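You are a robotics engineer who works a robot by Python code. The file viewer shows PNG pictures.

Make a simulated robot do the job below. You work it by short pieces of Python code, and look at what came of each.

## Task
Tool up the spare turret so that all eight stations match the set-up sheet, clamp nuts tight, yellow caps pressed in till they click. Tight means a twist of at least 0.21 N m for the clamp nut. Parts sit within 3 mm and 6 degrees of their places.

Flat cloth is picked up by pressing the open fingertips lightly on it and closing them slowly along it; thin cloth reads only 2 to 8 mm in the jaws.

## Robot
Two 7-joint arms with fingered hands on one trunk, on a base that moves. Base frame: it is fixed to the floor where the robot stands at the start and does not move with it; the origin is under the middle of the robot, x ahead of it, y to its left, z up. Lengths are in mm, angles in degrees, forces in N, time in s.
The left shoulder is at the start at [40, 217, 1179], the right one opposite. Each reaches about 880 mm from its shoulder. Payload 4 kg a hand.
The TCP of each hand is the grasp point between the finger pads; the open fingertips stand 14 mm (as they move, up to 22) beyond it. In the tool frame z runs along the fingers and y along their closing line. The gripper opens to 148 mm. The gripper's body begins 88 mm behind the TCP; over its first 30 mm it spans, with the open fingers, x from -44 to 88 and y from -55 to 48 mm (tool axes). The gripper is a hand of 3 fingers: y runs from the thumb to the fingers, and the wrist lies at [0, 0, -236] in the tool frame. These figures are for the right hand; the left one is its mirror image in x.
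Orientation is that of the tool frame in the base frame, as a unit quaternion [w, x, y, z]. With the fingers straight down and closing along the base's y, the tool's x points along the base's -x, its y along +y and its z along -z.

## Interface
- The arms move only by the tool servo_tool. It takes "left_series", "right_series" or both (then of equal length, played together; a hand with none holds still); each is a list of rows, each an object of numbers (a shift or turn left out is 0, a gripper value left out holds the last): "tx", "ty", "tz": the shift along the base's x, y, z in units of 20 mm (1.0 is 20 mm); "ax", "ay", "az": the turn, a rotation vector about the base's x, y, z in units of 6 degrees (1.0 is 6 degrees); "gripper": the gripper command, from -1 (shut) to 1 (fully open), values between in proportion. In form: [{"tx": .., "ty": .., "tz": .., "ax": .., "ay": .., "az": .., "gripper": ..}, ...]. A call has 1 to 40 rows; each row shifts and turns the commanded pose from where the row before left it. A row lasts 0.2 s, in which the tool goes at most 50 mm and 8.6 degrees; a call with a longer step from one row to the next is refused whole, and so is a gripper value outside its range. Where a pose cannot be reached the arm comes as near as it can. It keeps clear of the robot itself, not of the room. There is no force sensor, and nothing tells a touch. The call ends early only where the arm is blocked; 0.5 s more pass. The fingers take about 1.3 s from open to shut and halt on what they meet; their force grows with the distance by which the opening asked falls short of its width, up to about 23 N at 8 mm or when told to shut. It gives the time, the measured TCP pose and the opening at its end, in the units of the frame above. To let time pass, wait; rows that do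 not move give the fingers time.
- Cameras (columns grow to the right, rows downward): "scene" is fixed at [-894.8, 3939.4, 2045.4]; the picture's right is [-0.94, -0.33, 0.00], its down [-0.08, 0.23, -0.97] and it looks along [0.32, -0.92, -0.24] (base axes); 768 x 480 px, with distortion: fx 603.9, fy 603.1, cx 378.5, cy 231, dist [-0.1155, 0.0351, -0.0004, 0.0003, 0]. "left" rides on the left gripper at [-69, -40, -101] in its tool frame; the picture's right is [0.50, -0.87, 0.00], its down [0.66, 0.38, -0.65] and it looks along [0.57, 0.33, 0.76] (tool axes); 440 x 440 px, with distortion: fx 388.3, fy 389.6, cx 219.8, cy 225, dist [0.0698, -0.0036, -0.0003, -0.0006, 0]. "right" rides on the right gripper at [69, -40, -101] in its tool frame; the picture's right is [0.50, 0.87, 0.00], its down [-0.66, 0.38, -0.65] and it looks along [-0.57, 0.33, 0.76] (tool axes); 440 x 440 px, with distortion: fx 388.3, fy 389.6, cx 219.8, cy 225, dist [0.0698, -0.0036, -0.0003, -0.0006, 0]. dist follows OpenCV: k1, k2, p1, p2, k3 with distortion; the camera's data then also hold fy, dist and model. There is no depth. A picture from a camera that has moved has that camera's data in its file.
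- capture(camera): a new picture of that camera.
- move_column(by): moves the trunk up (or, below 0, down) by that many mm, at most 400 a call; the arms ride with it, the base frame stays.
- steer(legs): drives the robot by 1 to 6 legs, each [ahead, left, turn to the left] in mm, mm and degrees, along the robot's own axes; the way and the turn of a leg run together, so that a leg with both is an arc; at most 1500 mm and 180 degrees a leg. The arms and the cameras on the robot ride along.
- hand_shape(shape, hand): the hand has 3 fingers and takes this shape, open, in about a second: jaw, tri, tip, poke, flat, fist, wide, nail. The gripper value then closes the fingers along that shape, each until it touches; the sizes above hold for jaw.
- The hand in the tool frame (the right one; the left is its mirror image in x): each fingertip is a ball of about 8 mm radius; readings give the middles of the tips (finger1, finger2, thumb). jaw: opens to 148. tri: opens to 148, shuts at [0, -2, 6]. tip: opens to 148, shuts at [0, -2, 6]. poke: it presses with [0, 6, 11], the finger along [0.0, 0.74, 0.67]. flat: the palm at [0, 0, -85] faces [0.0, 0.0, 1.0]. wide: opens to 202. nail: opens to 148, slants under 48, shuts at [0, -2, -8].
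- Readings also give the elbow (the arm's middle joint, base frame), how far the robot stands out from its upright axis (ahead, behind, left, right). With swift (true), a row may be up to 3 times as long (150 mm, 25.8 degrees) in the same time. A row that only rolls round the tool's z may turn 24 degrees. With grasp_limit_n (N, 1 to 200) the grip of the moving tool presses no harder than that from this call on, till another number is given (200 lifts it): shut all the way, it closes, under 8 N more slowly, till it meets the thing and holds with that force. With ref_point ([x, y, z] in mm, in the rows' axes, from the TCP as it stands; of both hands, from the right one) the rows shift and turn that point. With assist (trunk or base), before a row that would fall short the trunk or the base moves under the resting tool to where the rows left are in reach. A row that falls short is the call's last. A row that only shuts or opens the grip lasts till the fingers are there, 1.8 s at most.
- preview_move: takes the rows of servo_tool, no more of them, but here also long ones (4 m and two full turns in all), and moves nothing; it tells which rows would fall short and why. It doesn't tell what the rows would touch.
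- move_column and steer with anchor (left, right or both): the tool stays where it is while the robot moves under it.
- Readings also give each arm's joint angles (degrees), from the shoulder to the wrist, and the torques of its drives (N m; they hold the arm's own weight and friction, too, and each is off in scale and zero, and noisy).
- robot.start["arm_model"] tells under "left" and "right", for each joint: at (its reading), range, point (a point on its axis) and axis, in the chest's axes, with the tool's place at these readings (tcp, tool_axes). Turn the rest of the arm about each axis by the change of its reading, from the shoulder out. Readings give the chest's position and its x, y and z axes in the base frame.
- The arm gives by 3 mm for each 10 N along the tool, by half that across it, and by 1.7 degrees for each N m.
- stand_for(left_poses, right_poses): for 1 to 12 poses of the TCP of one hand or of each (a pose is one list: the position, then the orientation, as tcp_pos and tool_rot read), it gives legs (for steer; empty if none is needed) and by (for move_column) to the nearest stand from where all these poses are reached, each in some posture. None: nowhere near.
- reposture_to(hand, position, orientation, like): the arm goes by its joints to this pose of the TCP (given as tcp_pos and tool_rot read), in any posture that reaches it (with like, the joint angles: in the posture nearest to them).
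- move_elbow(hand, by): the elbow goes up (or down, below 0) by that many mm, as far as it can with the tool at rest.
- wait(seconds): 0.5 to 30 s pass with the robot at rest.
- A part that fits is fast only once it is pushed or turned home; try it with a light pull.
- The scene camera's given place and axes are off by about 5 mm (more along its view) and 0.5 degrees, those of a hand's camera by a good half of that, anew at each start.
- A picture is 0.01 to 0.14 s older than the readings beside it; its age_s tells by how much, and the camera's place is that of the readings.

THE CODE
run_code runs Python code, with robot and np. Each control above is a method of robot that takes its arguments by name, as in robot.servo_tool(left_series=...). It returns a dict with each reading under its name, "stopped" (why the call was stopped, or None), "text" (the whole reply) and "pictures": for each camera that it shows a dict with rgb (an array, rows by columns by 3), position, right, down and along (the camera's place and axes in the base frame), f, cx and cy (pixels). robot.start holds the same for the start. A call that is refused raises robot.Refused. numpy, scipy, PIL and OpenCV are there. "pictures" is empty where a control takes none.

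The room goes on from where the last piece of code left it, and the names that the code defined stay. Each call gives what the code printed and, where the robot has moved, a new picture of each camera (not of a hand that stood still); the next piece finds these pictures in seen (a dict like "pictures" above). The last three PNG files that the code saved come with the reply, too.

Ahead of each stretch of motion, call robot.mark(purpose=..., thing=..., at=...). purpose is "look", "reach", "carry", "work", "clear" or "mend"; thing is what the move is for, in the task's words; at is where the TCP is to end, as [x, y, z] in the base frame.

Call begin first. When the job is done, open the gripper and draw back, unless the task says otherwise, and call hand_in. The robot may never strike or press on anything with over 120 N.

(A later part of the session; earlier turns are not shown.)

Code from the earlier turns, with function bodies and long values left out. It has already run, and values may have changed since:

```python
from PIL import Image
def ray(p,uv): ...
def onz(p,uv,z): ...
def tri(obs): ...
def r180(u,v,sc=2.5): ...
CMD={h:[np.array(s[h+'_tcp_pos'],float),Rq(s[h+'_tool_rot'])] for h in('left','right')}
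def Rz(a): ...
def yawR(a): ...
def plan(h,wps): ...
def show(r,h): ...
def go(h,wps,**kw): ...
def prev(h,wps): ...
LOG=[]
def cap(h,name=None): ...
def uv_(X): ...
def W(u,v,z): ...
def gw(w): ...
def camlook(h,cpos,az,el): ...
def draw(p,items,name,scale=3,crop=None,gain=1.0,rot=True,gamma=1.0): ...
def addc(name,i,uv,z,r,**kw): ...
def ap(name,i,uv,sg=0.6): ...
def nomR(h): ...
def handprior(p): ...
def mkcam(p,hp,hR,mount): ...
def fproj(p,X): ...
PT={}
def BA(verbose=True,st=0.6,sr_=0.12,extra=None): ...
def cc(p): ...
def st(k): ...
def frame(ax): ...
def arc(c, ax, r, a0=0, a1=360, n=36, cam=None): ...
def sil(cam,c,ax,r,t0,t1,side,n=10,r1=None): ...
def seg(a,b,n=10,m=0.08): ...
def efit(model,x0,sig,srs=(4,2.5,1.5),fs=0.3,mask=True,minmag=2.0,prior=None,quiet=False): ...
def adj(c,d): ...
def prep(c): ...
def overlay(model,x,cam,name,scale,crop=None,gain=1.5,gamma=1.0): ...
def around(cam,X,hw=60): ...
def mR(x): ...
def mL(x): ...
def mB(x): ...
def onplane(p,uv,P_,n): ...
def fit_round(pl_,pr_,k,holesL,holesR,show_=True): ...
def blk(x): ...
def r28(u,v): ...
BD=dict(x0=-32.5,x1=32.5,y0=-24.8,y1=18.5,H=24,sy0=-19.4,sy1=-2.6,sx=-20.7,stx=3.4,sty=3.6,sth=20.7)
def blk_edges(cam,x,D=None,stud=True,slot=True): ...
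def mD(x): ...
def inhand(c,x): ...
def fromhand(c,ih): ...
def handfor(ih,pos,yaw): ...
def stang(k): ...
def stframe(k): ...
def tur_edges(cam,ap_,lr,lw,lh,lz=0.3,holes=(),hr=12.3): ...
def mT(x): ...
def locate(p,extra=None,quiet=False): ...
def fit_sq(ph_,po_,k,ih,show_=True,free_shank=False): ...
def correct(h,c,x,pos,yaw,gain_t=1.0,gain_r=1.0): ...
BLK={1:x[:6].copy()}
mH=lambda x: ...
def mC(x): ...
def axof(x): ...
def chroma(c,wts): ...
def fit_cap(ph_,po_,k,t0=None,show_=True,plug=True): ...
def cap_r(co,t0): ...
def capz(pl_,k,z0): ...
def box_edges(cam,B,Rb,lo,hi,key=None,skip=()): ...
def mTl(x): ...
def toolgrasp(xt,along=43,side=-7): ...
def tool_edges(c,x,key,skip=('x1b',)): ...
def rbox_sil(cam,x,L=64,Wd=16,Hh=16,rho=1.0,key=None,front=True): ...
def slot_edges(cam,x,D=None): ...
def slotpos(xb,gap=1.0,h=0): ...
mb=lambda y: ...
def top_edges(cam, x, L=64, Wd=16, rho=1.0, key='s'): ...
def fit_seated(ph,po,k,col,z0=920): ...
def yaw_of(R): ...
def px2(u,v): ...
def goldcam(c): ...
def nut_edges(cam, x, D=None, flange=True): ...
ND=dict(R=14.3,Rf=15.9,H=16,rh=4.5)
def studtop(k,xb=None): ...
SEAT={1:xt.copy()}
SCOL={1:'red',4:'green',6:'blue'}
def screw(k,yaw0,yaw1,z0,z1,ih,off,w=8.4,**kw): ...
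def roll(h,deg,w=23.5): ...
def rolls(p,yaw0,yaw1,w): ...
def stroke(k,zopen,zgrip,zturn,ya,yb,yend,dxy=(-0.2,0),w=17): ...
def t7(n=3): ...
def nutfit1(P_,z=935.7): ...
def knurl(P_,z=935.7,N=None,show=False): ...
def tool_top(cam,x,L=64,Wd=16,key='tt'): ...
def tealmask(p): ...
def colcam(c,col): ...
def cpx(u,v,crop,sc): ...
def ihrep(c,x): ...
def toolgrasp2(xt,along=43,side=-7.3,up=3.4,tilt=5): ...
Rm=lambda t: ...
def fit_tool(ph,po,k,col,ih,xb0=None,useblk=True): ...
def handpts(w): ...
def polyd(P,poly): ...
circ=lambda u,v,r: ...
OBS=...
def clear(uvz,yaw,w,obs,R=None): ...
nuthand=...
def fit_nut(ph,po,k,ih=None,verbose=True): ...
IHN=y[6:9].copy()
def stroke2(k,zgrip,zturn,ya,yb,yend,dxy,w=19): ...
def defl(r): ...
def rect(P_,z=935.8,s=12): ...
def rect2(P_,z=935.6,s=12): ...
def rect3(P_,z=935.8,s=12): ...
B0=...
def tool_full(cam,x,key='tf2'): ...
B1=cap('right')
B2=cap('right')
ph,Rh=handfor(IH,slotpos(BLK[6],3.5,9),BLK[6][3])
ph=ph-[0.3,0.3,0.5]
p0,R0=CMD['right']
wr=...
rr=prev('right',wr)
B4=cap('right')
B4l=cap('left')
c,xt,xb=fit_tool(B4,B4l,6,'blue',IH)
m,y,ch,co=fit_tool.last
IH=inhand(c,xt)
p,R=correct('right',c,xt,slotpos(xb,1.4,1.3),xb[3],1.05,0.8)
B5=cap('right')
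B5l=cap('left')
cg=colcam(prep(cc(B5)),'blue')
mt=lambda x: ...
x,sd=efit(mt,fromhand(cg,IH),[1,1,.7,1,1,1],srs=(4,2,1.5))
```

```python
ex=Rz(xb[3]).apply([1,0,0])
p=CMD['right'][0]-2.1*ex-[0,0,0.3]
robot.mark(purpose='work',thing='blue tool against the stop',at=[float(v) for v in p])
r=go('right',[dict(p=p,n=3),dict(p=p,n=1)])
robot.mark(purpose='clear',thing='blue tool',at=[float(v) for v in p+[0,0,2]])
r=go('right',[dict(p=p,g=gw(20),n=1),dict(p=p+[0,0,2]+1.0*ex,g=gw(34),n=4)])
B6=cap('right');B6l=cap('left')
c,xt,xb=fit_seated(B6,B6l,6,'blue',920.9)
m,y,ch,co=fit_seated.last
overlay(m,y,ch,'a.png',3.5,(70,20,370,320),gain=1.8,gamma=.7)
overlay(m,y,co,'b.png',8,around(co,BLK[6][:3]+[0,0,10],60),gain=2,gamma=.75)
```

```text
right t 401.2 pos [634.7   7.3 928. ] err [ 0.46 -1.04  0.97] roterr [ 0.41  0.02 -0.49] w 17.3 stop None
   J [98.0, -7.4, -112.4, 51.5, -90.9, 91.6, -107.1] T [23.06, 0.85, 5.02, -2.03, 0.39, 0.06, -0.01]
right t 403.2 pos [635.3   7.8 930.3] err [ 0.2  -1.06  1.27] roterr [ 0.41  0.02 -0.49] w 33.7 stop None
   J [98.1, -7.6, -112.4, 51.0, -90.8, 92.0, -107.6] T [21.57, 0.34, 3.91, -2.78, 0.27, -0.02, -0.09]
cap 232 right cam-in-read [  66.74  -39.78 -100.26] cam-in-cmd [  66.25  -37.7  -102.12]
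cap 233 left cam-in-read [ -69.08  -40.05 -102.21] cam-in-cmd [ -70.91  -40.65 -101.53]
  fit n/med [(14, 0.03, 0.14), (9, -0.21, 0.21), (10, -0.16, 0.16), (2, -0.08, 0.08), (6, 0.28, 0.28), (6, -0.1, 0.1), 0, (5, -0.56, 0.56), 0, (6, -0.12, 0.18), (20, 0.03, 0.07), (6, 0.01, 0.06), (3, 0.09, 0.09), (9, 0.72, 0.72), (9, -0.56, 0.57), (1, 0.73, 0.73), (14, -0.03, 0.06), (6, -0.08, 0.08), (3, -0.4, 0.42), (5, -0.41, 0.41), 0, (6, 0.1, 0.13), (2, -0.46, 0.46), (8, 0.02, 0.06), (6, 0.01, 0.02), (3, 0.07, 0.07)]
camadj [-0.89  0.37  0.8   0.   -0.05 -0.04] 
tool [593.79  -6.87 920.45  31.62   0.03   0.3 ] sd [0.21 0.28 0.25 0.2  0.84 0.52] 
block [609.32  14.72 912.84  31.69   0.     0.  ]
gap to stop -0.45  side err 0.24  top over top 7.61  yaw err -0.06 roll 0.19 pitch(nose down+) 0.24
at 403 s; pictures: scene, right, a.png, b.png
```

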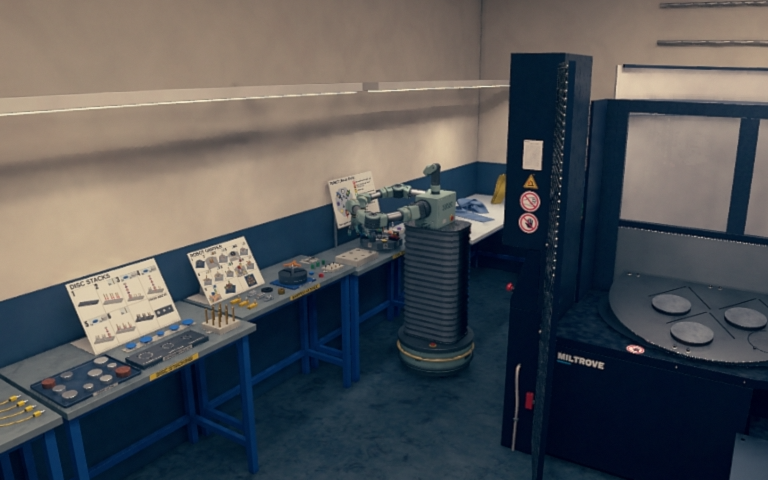

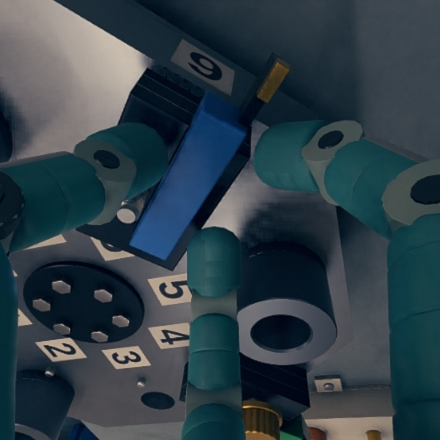

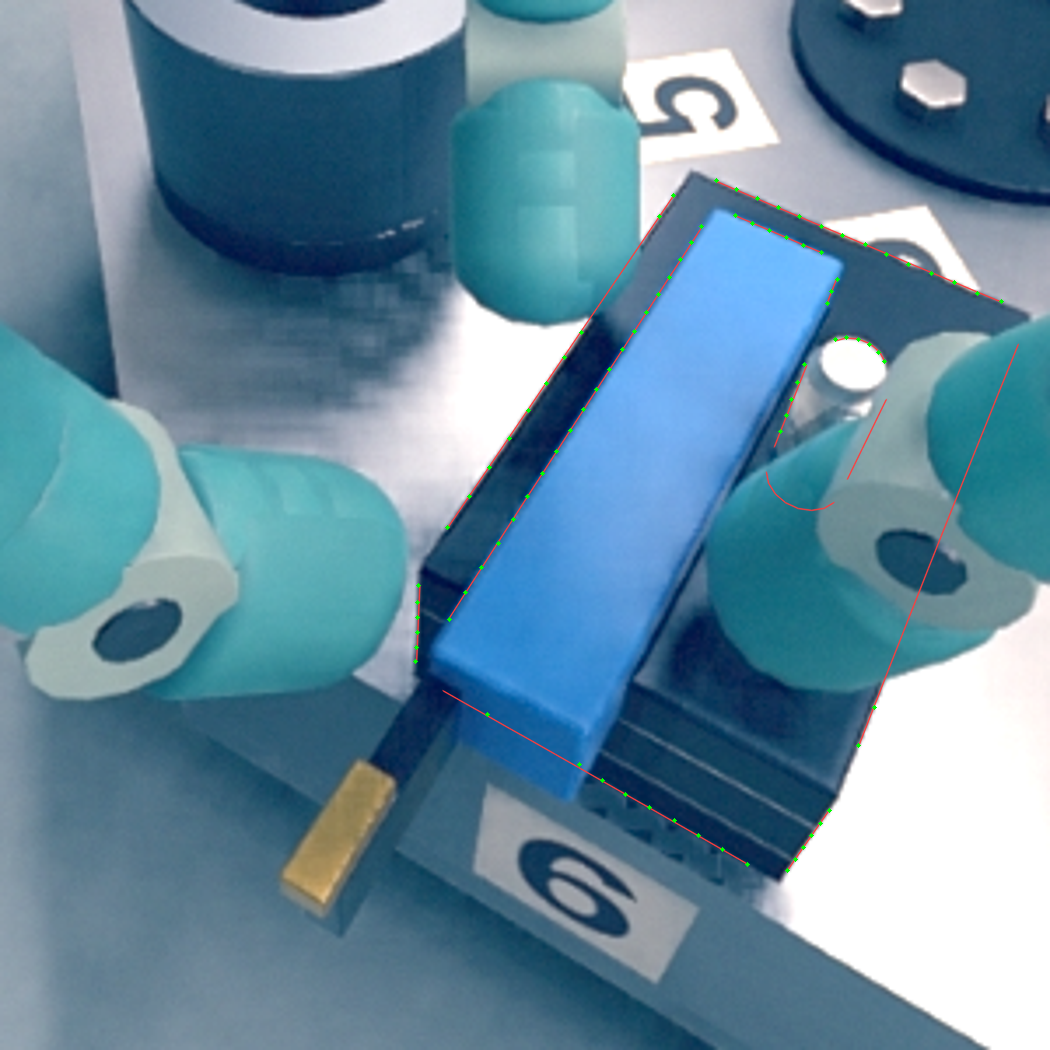

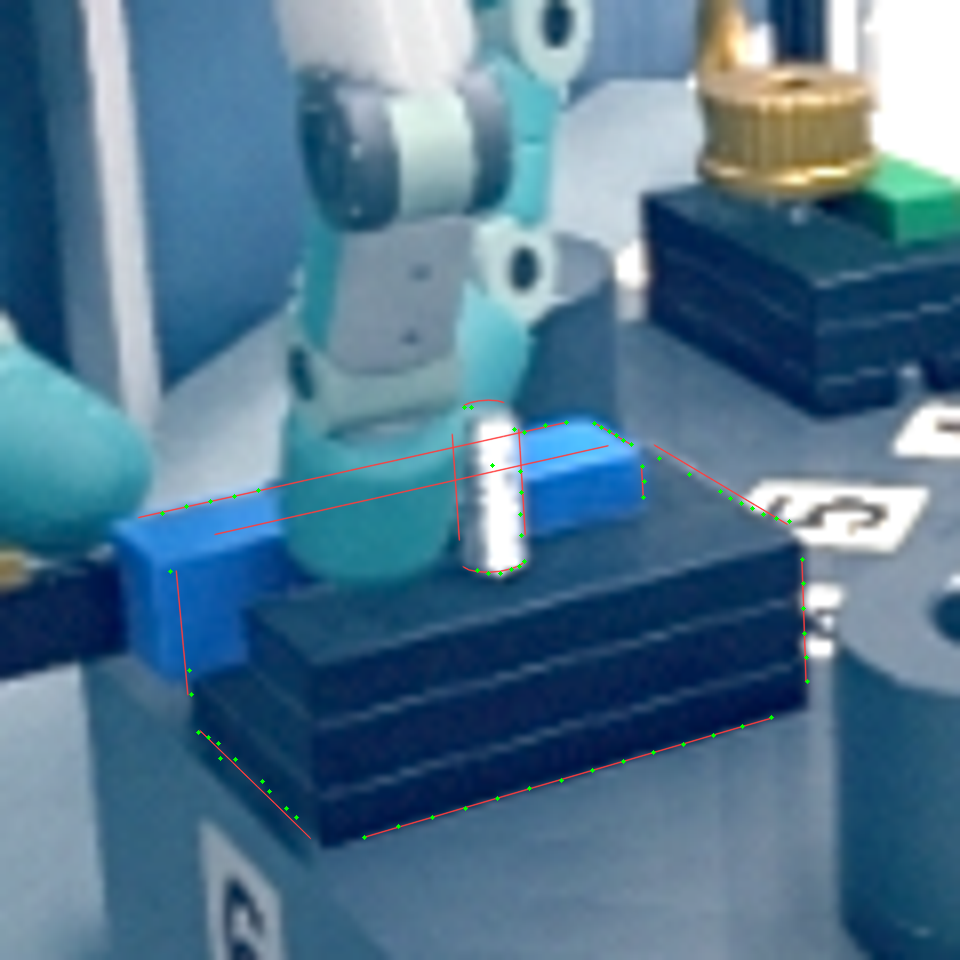

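```python
import inspect
SEAT[6]=xt.copy(); BLK[6][:4]=(BLK[6][:4]+xb[:4])/2
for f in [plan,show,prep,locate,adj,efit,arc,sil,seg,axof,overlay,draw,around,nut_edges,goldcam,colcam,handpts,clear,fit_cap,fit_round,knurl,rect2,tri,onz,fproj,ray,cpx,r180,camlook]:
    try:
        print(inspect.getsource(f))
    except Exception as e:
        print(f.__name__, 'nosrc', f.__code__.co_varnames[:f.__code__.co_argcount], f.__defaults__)
print(ND,IHN,BD,SCOL,OBS,PT,len(LOG))
```

```text
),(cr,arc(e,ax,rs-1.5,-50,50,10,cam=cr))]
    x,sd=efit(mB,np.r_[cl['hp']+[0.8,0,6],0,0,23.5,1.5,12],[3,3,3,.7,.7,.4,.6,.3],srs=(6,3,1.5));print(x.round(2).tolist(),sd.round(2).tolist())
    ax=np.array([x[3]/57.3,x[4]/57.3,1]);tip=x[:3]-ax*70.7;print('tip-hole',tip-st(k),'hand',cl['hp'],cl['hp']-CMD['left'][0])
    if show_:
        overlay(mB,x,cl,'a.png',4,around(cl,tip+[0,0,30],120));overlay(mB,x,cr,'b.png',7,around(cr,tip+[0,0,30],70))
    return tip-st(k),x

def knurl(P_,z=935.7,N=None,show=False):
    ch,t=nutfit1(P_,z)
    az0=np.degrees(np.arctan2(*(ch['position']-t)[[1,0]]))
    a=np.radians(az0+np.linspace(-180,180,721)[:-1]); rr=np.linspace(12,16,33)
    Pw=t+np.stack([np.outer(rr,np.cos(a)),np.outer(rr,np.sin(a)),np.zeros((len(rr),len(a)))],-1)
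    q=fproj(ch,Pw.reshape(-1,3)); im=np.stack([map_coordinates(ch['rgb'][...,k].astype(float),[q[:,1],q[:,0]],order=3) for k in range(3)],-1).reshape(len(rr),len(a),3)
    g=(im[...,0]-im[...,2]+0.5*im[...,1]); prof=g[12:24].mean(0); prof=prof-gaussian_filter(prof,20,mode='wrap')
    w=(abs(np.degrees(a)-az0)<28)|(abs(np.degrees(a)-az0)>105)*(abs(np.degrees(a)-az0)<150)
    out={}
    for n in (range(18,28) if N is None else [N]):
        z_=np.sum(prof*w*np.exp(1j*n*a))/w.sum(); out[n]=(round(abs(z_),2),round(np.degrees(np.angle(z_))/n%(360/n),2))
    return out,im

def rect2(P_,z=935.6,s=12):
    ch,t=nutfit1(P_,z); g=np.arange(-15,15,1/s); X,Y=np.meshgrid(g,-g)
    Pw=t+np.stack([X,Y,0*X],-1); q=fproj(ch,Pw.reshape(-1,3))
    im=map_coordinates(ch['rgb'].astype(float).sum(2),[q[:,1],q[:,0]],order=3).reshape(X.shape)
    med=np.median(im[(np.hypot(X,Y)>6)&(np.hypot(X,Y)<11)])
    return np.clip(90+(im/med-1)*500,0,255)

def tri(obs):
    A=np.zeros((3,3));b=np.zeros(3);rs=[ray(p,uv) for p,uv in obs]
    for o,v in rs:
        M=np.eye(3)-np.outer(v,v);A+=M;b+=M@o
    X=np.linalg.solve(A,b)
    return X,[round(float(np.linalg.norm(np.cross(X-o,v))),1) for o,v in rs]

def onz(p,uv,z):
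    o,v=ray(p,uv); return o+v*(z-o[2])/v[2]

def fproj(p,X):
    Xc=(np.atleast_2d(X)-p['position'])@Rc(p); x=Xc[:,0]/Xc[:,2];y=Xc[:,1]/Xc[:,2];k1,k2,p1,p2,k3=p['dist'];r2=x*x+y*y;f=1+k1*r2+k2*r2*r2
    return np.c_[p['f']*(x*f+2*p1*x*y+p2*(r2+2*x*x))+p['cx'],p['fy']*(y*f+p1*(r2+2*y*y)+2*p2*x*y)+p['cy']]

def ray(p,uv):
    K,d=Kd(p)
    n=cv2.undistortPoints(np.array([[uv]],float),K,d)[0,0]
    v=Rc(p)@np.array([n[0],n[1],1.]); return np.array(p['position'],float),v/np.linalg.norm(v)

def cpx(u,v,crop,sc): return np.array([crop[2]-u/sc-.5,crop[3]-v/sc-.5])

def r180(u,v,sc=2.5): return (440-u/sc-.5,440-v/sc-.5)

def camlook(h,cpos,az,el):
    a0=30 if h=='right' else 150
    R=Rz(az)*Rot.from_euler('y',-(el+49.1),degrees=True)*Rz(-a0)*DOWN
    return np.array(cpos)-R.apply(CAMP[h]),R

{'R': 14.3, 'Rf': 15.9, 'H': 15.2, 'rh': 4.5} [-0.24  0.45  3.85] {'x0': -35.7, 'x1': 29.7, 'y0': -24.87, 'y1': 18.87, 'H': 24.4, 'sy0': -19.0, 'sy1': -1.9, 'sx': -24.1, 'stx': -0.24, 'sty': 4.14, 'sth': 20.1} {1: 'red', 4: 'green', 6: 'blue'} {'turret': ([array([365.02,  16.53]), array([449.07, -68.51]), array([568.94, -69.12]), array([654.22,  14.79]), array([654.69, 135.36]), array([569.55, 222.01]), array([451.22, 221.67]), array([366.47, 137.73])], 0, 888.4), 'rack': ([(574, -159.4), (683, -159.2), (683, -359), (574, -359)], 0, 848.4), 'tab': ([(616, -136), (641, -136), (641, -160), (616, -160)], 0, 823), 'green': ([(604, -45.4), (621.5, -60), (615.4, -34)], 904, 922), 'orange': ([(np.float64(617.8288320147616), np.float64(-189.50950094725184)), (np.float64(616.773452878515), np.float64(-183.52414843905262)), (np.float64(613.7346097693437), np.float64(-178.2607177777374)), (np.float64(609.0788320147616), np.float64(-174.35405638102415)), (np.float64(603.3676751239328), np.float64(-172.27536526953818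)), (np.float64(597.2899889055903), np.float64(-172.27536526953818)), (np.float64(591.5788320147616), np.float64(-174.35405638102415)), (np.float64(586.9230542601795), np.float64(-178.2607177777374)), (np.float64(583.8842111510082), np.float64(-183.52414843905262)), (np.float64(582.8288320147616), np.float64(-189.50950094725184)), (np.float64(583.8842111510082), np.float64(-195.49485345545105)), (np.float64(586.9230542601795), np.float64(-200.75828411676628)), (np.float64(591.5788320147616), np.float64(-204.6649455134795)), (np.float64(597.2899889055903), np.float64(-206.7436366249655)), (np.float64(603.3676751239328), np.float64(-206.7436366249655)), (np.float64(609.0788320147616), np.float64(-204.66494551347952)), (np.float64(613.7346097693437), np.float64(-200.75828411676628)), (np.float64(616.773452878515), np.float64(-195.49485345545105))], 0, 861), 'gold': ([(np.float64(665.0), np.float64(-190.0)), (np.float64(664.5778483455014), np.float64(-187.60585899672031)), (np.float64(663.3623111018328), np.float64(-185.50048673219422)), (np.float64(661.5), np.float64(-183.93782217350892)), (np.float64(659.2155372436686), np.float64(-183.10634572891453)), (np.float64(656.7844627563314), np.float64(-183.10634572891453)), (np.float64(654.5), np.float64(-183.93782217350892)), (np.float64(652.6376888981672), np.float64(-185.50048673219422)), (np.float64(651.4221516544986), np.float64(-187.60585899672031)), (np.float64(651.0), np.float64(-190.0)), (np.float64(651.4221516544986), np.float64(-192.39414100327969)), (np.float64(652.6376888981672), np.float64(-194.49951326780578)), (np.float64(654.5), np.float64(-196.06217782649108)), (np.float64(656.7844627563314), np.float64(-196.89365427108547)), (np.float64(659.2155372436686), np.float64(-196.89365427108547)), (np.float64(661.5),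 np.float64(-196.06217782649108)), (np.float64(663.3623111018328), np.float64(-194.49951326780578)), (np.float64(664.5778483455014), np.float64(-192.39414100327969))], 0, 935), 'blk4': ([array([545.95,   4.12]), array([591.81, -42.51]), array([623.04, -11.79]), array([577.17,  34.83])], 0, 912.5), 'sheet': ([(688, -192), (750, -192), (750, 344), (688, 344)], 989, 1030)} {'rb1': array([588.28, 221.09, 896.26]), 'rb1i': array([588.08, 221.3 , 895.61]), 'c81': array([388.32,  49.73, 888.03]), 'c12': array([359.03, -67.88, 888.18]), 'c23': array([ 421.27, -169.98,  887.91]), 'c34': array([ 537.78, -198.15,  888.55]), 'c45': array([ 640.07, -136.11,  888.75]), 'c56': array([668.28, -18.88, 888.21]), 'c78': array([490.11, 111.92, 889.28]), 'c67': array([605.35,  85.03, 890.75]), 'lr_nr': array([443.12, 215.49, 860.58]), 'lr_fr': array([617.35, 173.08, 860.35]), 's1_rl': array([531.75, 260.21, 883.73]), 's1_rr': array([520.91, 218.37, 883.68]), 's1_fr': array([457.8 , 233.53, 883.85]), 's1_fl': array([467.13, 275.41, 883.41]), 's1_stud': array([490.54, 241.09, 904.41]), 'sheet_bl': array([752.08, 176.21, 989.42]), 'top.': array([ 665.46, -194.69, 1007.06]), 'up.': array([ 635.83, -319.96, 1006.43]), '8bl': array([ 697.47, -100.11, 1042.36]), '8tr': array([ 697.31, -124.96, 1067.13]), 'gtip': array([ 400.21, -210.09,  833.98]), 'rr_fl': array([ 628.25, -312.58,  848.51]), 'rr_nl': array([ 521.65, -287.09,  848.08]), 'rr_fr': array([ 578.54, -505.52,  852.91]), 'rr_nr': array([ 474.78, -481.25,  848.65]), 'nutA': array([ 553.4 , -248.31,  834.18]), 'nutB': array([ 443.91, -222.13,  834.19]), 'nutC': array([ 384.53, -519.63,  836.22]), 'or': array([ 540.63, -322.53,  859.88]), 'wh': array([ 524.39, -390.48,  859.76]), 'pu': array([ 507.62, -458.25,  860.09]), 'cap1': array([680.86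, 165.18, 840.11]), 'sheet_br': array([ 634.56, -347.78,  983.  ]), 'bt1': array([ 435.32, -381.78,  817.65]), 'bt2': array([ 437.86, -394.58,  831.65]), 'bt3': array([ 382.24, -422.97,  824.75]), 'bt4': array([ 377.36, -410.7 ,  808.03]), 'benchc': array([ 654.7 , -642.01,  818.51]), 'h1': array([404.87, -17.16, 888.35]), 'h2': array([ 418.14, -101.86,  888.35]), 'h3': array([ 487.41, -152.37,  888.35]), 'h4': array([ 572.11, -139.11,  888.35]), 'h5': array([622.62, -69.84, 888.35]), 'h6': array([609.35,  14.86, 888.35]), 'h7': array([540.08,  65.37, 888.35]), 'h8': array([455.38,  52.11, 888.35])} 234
at 403 s; pictures: none, as the robot has not moved
```

```python
for n,P_ in (('B0',B0),('B1',B1),('B2',B2)): print(n,P_['position'],P_.get('h'), fproj(P_,PT['nutC']))
draw(B0,[('p',fproj(B0,PT['nutC']),(255,0,0))],'a.png',2.2,gain=1.3)
draw(B2,[('p',fproj(B2,PT['nutC']),(255,0,0))],'b.png',2.2,gain=1.3)
s=robot.capture(camera='scene')['pictures']['scene']
Image.fromarray(s['rgb']).resize((1536,960),Image.BICUBIC).save('c.png')
```

```text
B0 [ 467.2 -347.9  983.5] right [[292.   325.42]]
B1 [ 468.1 -348.   941.1] right [[296.2  395.56]]
B2 [ 467.3 -347.3 1005.3] right [[288.57 298.18]]
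at 403 s; pictures: a.png, b.png, c.png
```

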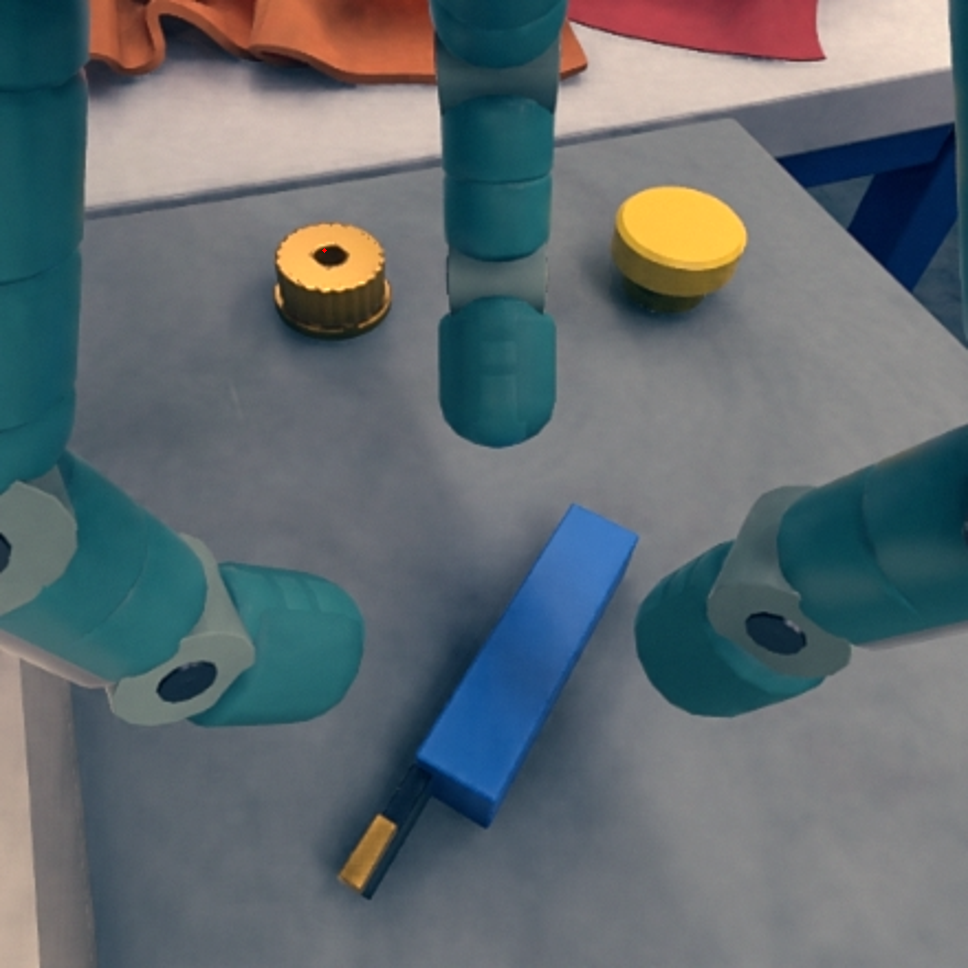

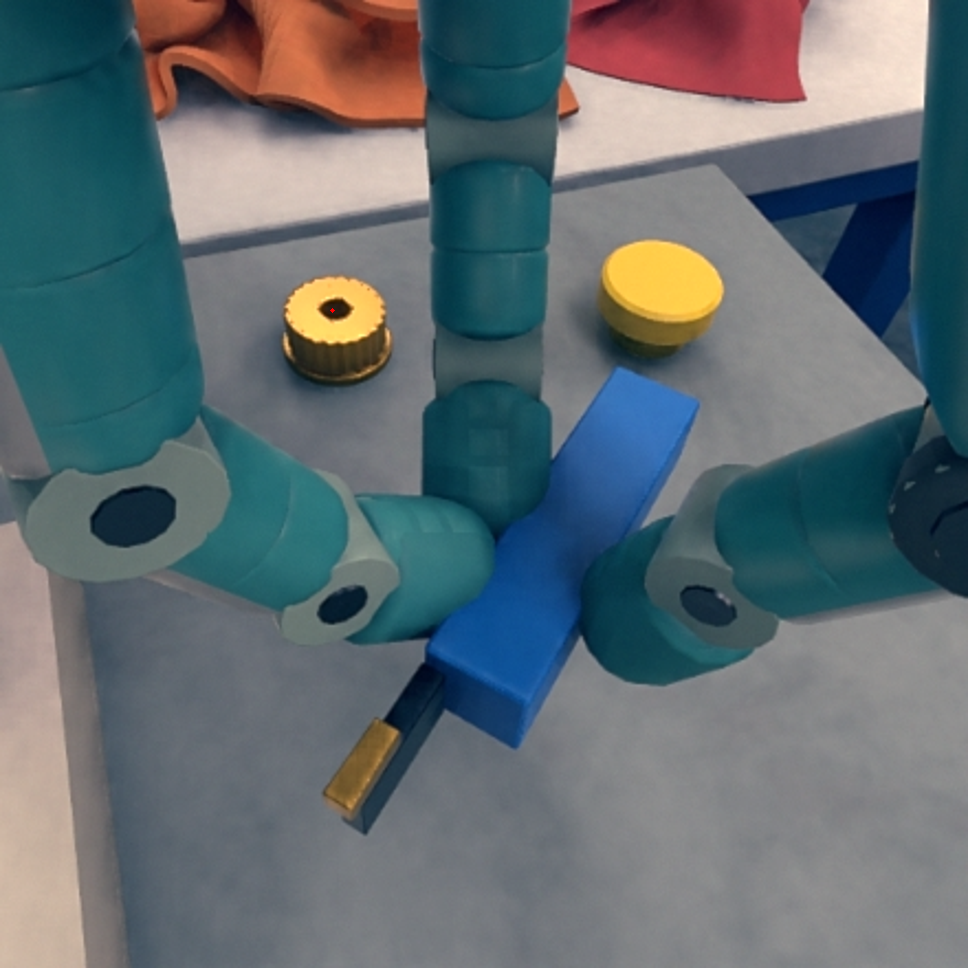

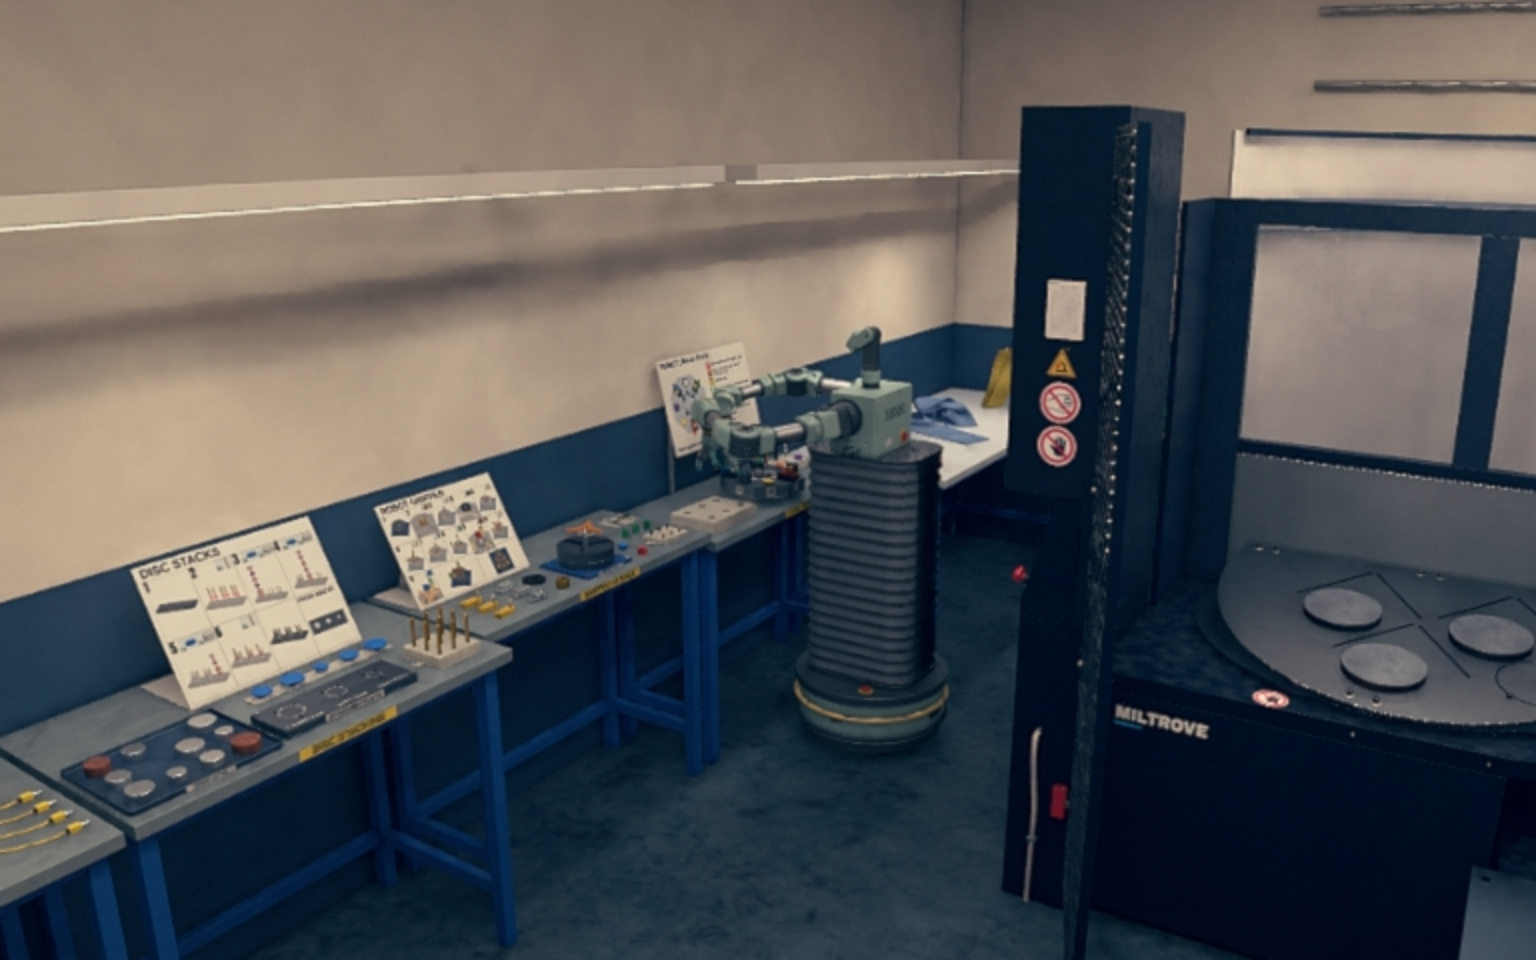

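```python
for P_ in (B0,B1,B2):
    ch=prep(cc(P_)); cg=goldcam(ch)
    m=lambda y: nut_edges(cg,np.r_[y,0,0])
    y,sd=efit(m,[382.5,-520,833.6],[4,4,.3],srs=(7,3,1.5),quiet=True); print(y,sd,uv_(y))
    if P_ is B0: nC=y.copy()
print(yaw_of(CMD['right'][1]))
p0=CMD['right'][0]
for yw in (230,250,270,290):
    wps=[dict(p=p0+[0,0,45],v=25),dict(p=W(540,-100,985),R=yawR((211+yw)/2),g=gw(42)),dict(p=np.r_[nC[:2],900]+[10,25,0],R=yawR(yw)),dict(p=np.r_[nC[:2],865])]
    rr=prev('right',wps)
```

```text
[ 385.16 -521.23  833.36] [0.19 0.35 0.28] [ 494.74 -418.64  833.36]
[ 384.17 -521.58  833.53] [0.22 0.5  0.29] [ 493.86 -419.21  833.53]
[ 384.56 -522.43  833.3 ] [0.17 0.31 0.28] [ 494.43 -419.95  833.3 ]
-148.96600131871145
19 every row is in reach
right fingertips at the last pose, as now bent (base frame): [[408.0, -514.0, 862.0], [381.0, -546.0, 861.0], [366.0, -506.0, 861.0]]
19 right hand would fall short: row 19 (row 19: joint 3, 7 at its end (1 is at the shoulder); short by 18.0 mm and 0.0 degrees; another posture of the arm reaches the last pose; with assist the robot looks for a place from which the rows are in reach)
right fingertips at the last pose, as now bent (base frame): [[404.0, -506.0, 862.0], [389.0, -546.0, 861.0], [362.0, -513.0, 861.0]]
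19 right hand would fall short: row 16, 17, 18, 19 (row 16: joint 3, 7 at its end (1 is at the shoulder); short by 33.0 mm and 3.0 degrees; another posture of the arm reaches the last pose; with assist the robot looks for a place from which the rows are in reach)
right fingertips at the last pose, as now bent (base frame): [[398.0, -501.0, 862.0], [397.0, -543.0, 861.0], [360.0, -522.0, 861.0]]
19 right hand would fall short: row 14, 15, 16, 17, 19 (row 14: joint 3, 7 at its end (1 is at the shoulder); short by 24.0 mm and 3.0 degrees; another posture of the arm reaches the last pose; with assist the robot looks for a place from which the rows are in reach)
right fingertips at the last pose, as now bent (base frame): [[390.0, -498.0, 862.0], [404.0, -538.0, 861.0], [362.0, -530.0, 861.0]]
at 403 s; pictures: scene
```

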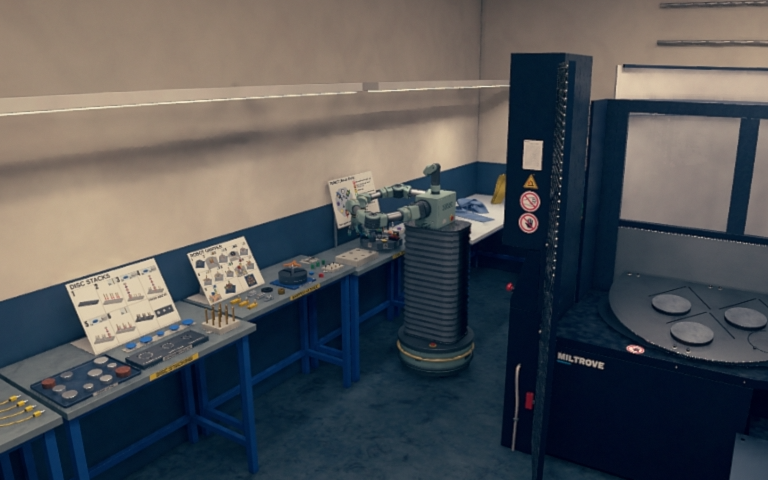

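```python
nC=np.array([384.7,-521.6,833.4])
hov=np.r_[nC[:2]-[0.5,0.3],864]
robot.mark(purpose='reach',thing='clamp nut for station 6',at=[384.5,-521.6,838])
p0=CMD['right'][0]
wps=[dict(p=p0+[0,0,20],v=15),dict(p=p0+[-4,-4,50],v=30),dict(p=W(540,-100,985),R=yawR(214),g=gw(40)),dict(p=hov+[8,22,36],R=yawR(218)),dict(p=hov,v=22)]
r=go('right',wps,grasp_limit_n=12)
N0=cap('right')
ch,y=nutfit1(N0,833.4); print(y, y-ch['hp'], ch['hp']-CMD['right'][0])
overlay(lambda y:nut_edges(goldcam(ch),np.r_[y,0,0]),y,ch,'a.png',2.2)
```

```text
right t 408.7 pos [ 383.1 -523.6  865.1] err [-1.1 -1.7  1.1] roterr [-0.   -0.   -0.66] w 38.4 stop None
   J [106.1, 70.7, -126.0, 93.1, -108.9, 81.5, -144.0] T [12.88, -4.96, 5.96, -1.21, 0.16, 0.01, -0.08]
cap 234 right cam-in-read [ 68.23 -42.78 -99.9 ] cam-in-cmd [  66.81  -41.33 -101.  ]
[ 384.36 -521.22  833.04] [  2.22   1.42 -31.39] [-2.06 -0.74  0.43]
at 409 s; pictures: scene, right, a.png
```

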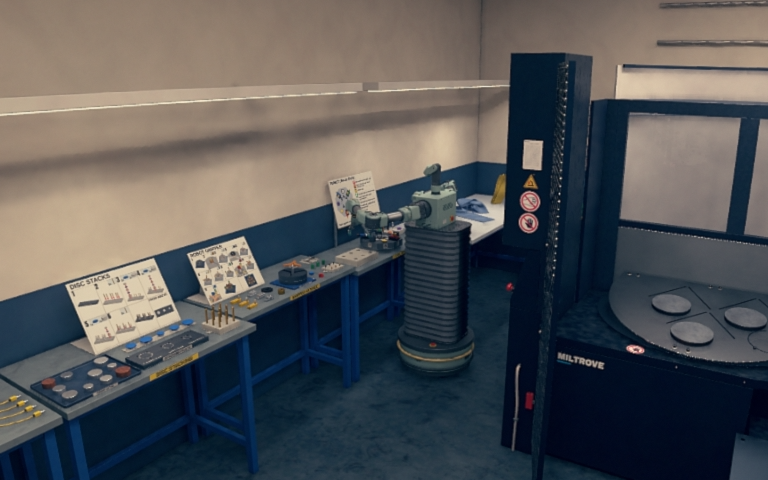

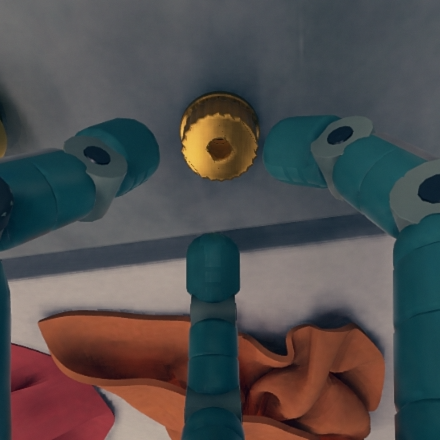

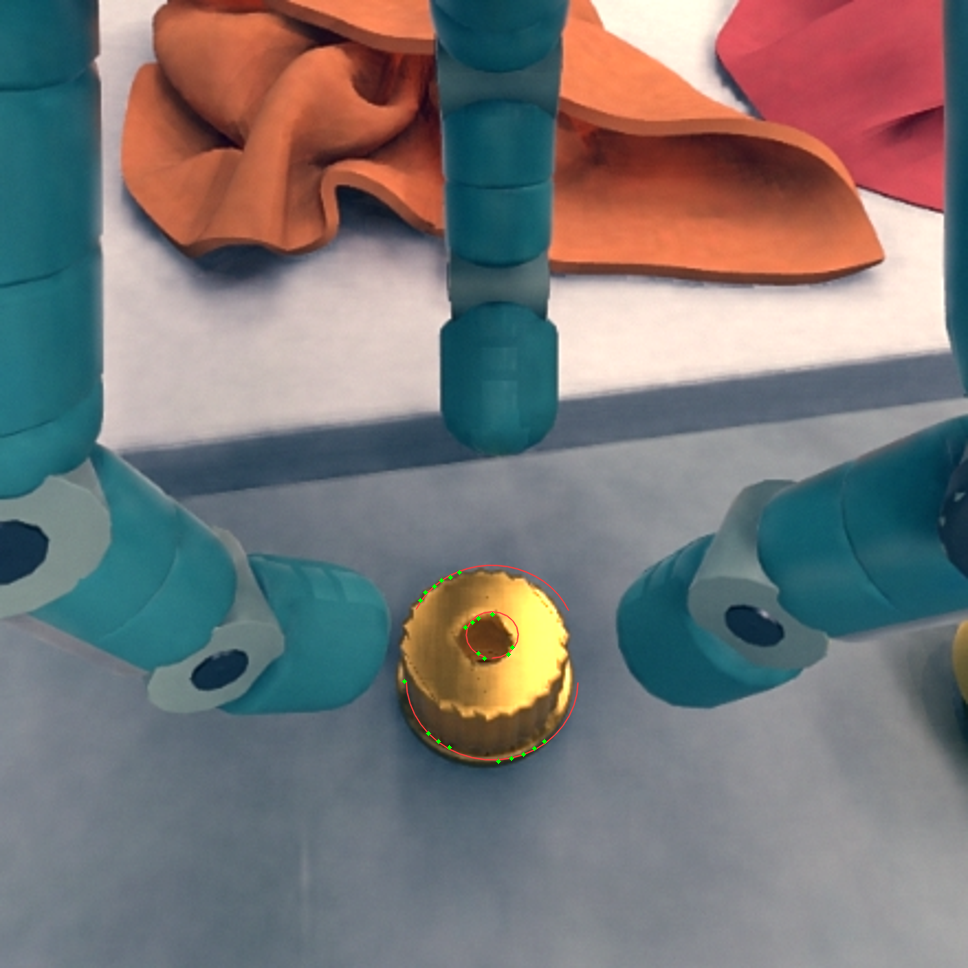

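```python
cg=goldcam(ch)
m=lambda y: nut_edges(cg,np.r_[y,0,0])
y=np.array([385.2,-521.2,833.4])
for i in range(2):
    y,sd=efit(m,y,[2,2,.3],srs=(5,3,1.5),prior=[385,-521.3,833.4]); print(y,sd,y-ch['hp'])
overlay(m,y,ch,'a.png',6,around(ch,y-[0,0,6],70))
```

```text
fit n/med [(20, 0.05, 0.18), (15, 0.18, 0.25), (11, -0.73, 0.73)]
[ 386.22 -520.36  833.35] [0.08 0.16 0.26] [  4.08   2.28 -31.08]
  fit n/med [(20, 0.06, 0.18), (15, 0.18, 0.25), (11, -0.73, 0.73)]
[ 386.22 -520.36  833.35] [0.08 0.16 0.26] [  4.08   2.28 -31.08]
at 409 s; pictures: a.png
```

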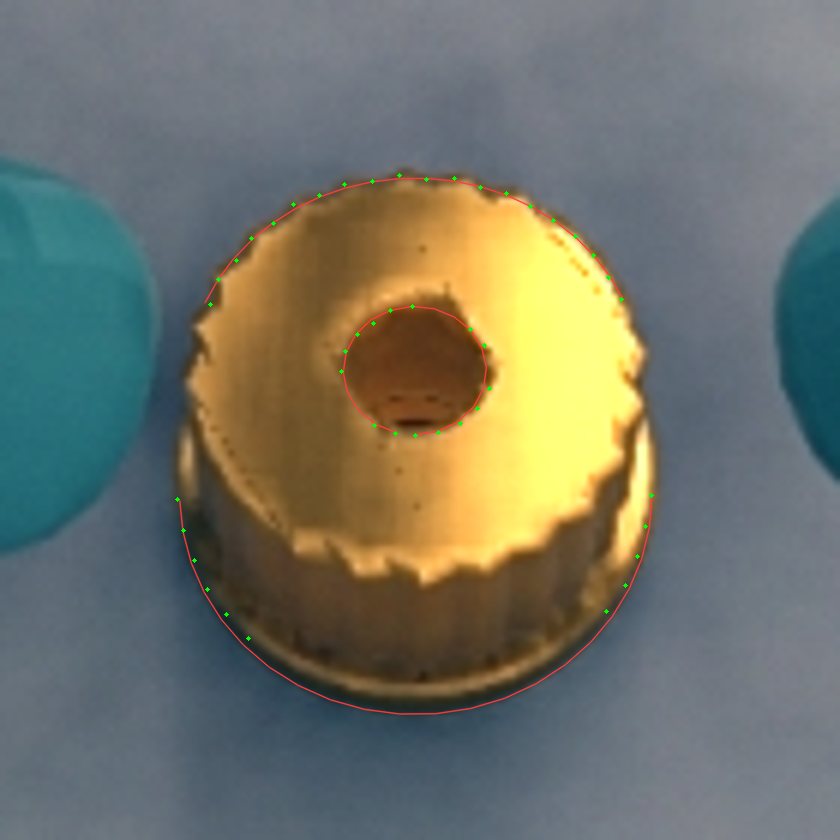

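```python
r=go('right',[dict(p=[385.8,-520.6,850],v=10)])
N1=cap('right')
ch=prep(cc(N1)); cg=goldcam(ch)
m=lambda y: nut_edges(cg,np.r_[y,0,0])
y=np.array([386.2,-520.4,833.4])
for i in range(2):
    y,sd=efit(m,y,[2,2,.3],srs=(6,3,1.5),prior=[386.2,-520.4,833.4]); print(y,sd,y-ch['hp'],ch['hp']-CMD['right'][0])
overlay(m,y,ch,'a.png',4,around(ch,y-[0,0,6],110))
```

```text
right t 409.6 pos [ 386.2 -521.7  850.8] err [ 0.4 -1.1  0.8] roterr [-0.   -0.   -0.55] w 38.4 stop None
   J [103.7, 69.8, -125.6, 92.1, -108.3, 79.0, -142.9] T [12.17, -4.02, 5.77, -1.29, 0.19, -0.19, 0.0]
cap 235 right cam-in-read [  68.01  -40.11 -100.1 ] cam-in-cmd [  68.03  -38.35 -100.9 ]
  fit n/med [(20, -0.07, 0.41), (16, 0.05, 0.32), (9, -0.63, 0.63)]
[ 386.49 -520.87  833.22] [0.09 0.17 0.25] [  0.64   1.02 -17.06] [ 0.05 -1.29  0.28]
  fit n/med [(20, -0.07, 0.43), (16, 0.03, 0.3), (8, -0.61, 0.61)]
[ 386.48 -520.86  833.23] [0.09 0.17 0.25] [  0.63   1.03 -17.05] [ 0.05 -1.29  0.28]
at 410 s; pictures: scene, right, a.png
```

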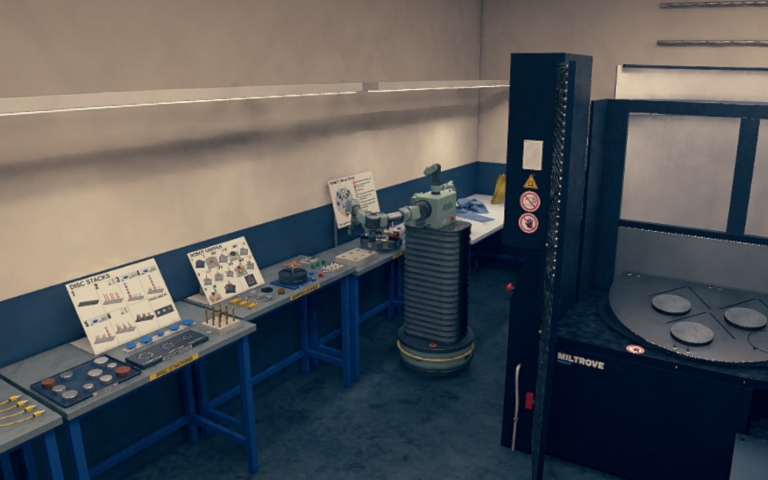

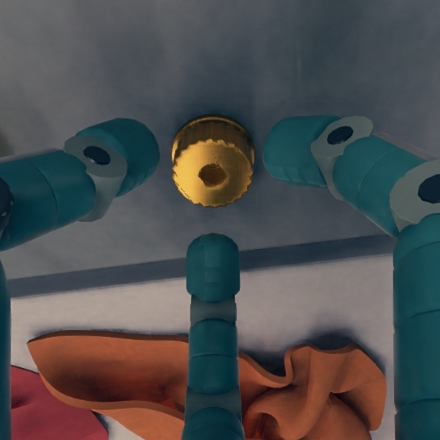

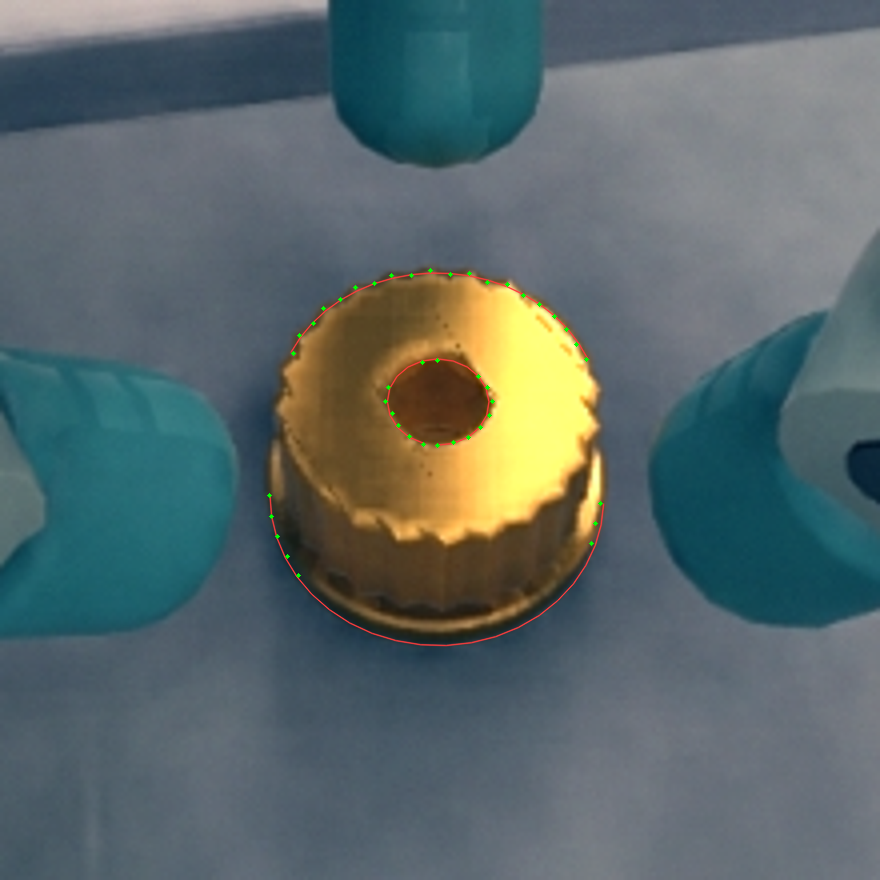

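```python
pg=np.array([386.3,-519.9,837.4])
r=go('right',[dict(p=pg,v=7),dict(p=pg,n=1),dict(p=pg,g=-1,n=1)],grasp_limit_n=12)
print(r['right_fingertips'])
N2=cap('right'); ch=prep(cc(N2)); cg=goldcam(ch)
m=lambda y: nut_edges(cg,np.r_[y,0,0])
y,sd=efit(m,[386.5,-520.8,833.3],[2,2,.3],srs=(6,3,1.5)); print(y,ch['hR'].inv().apply(y-ch['hp']))
for yw in (255,262,268):
    ph,Rh=nuthand(6,yw,7)
    wps=[dict(p=pg+[0,0,16],v=8),dict(p=pg+[10,30,90],v=35),dict(p=W(540,-100,995),R=yawR(238)),dict(p=ph+[-5,-18,22],R=Rh),dict(p=ph,v=12)]
    rr=prev('right',wps)
print(ph,uv_(ph))
```

```text
right t 411.7 pos [ 386.7 -519.5  839.5] err [0.4 0.4 2.1] roterr [-0.   -0.   -0.66] w 26.1 stop None
   J [101.5, 69.2, -125.3, 91.6, -107.9, 76.8, -141.8] T [13.23, -2.98, 5.8, -0.81, 0.11, -0.11, -0.02]
[[17.6, 7.9, 4.8], [-18.5, 10.2, 6.6], [-0.4, -17.6, 4.5]]
cap 236 right cam-in-read [ 66.88 -39.03 -99.9 ] cam-in-cmd [  67.89  -38.33 -102.  ]
  fit n/med [(12, 0.0, 0.18), (13, -0.1, 0.46), 0]
[ 385.47 -523.24  833.31] [-2.29  1.83  5.54]
23 every row is in reach
right fingertips at the last pose, as now bent (base frame): [[618.0, 32.0, 956.0], [610.0, -4.0, 955.0], [588.0, 22.0, 956.0]]
23 every row is in reach
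right fingertips at the last pose, as now bent (base frame): [[616.0, 33.0, 956.0], [613.0, -3.0, 955.0], [588.0, 20.0, 956.0]]
23 every row is in reach
right fingertips at the last pose, as now bent (base frame): [[614.0, 34.0, 956.0], [615.0, -2.0, 955.0], [588.0, 18.0, 956.0]]
[605.96  18.01 958.19] [585.56 156.93 958.19]
at 412 s; pictures: scene, right
```

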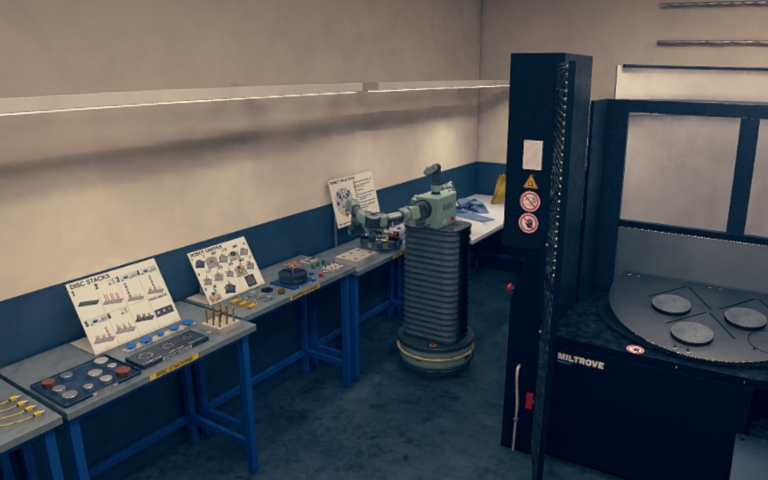

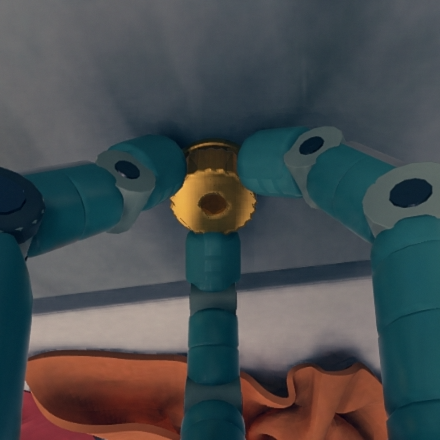

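```python
m=lambda y: nut_edges(cg,y)
y,sd=efit(m,np.r_[ch['hp']+ch['hR'].apply(IHN),0,0],[2,2,2,2,2],srs=(6,3,1.5)); print(y,sd,ch['hR'].inv().apply(y[:3]-ch['hp']),ch['hp'])
overlay(m,y,ch,'a.png',5,around(ch,y[:3]-[0,0,6],90))
# compare with an earlier nut grip
idx=[i for i,p in enumerate(LOG) if p['h']=='right' and 24<np.linalg.norm(p['tips'][0]-p['tips'][1])<38 and abs(p['tcp'][2]-958)<3]
print(idx,[LOG[i]['tips'].tolist() for i in idx])
if idx: draw(LOG[idx[-1]],[],'b.png',5,around(ch,y[:3]-[0,0,6],90),1.5)
```

```text
fit n/med [(12, -0.04, 0.18), (14, -0.1, 0.31), (1, 0.24, 0.24)]
[ 385.89 -522.1   834.93   -1.66   -0.94] [0.2  0.39 0.56 0.71 0.78] [-1.26  1.17  3.92] [ 386.18 -520.41  838.85]
[127, 190] [[[16.0, 9.4, 5.3], [-18.0, 9.5, 6.3], [-0.2, -20.4, 5.6]], [[17.5, 10.1, 5.4], [-17.1, 9.8, 6.4], [-0.2, -19.7, 4.7]]]
at 412 s; pictures: a.png, b.png
```

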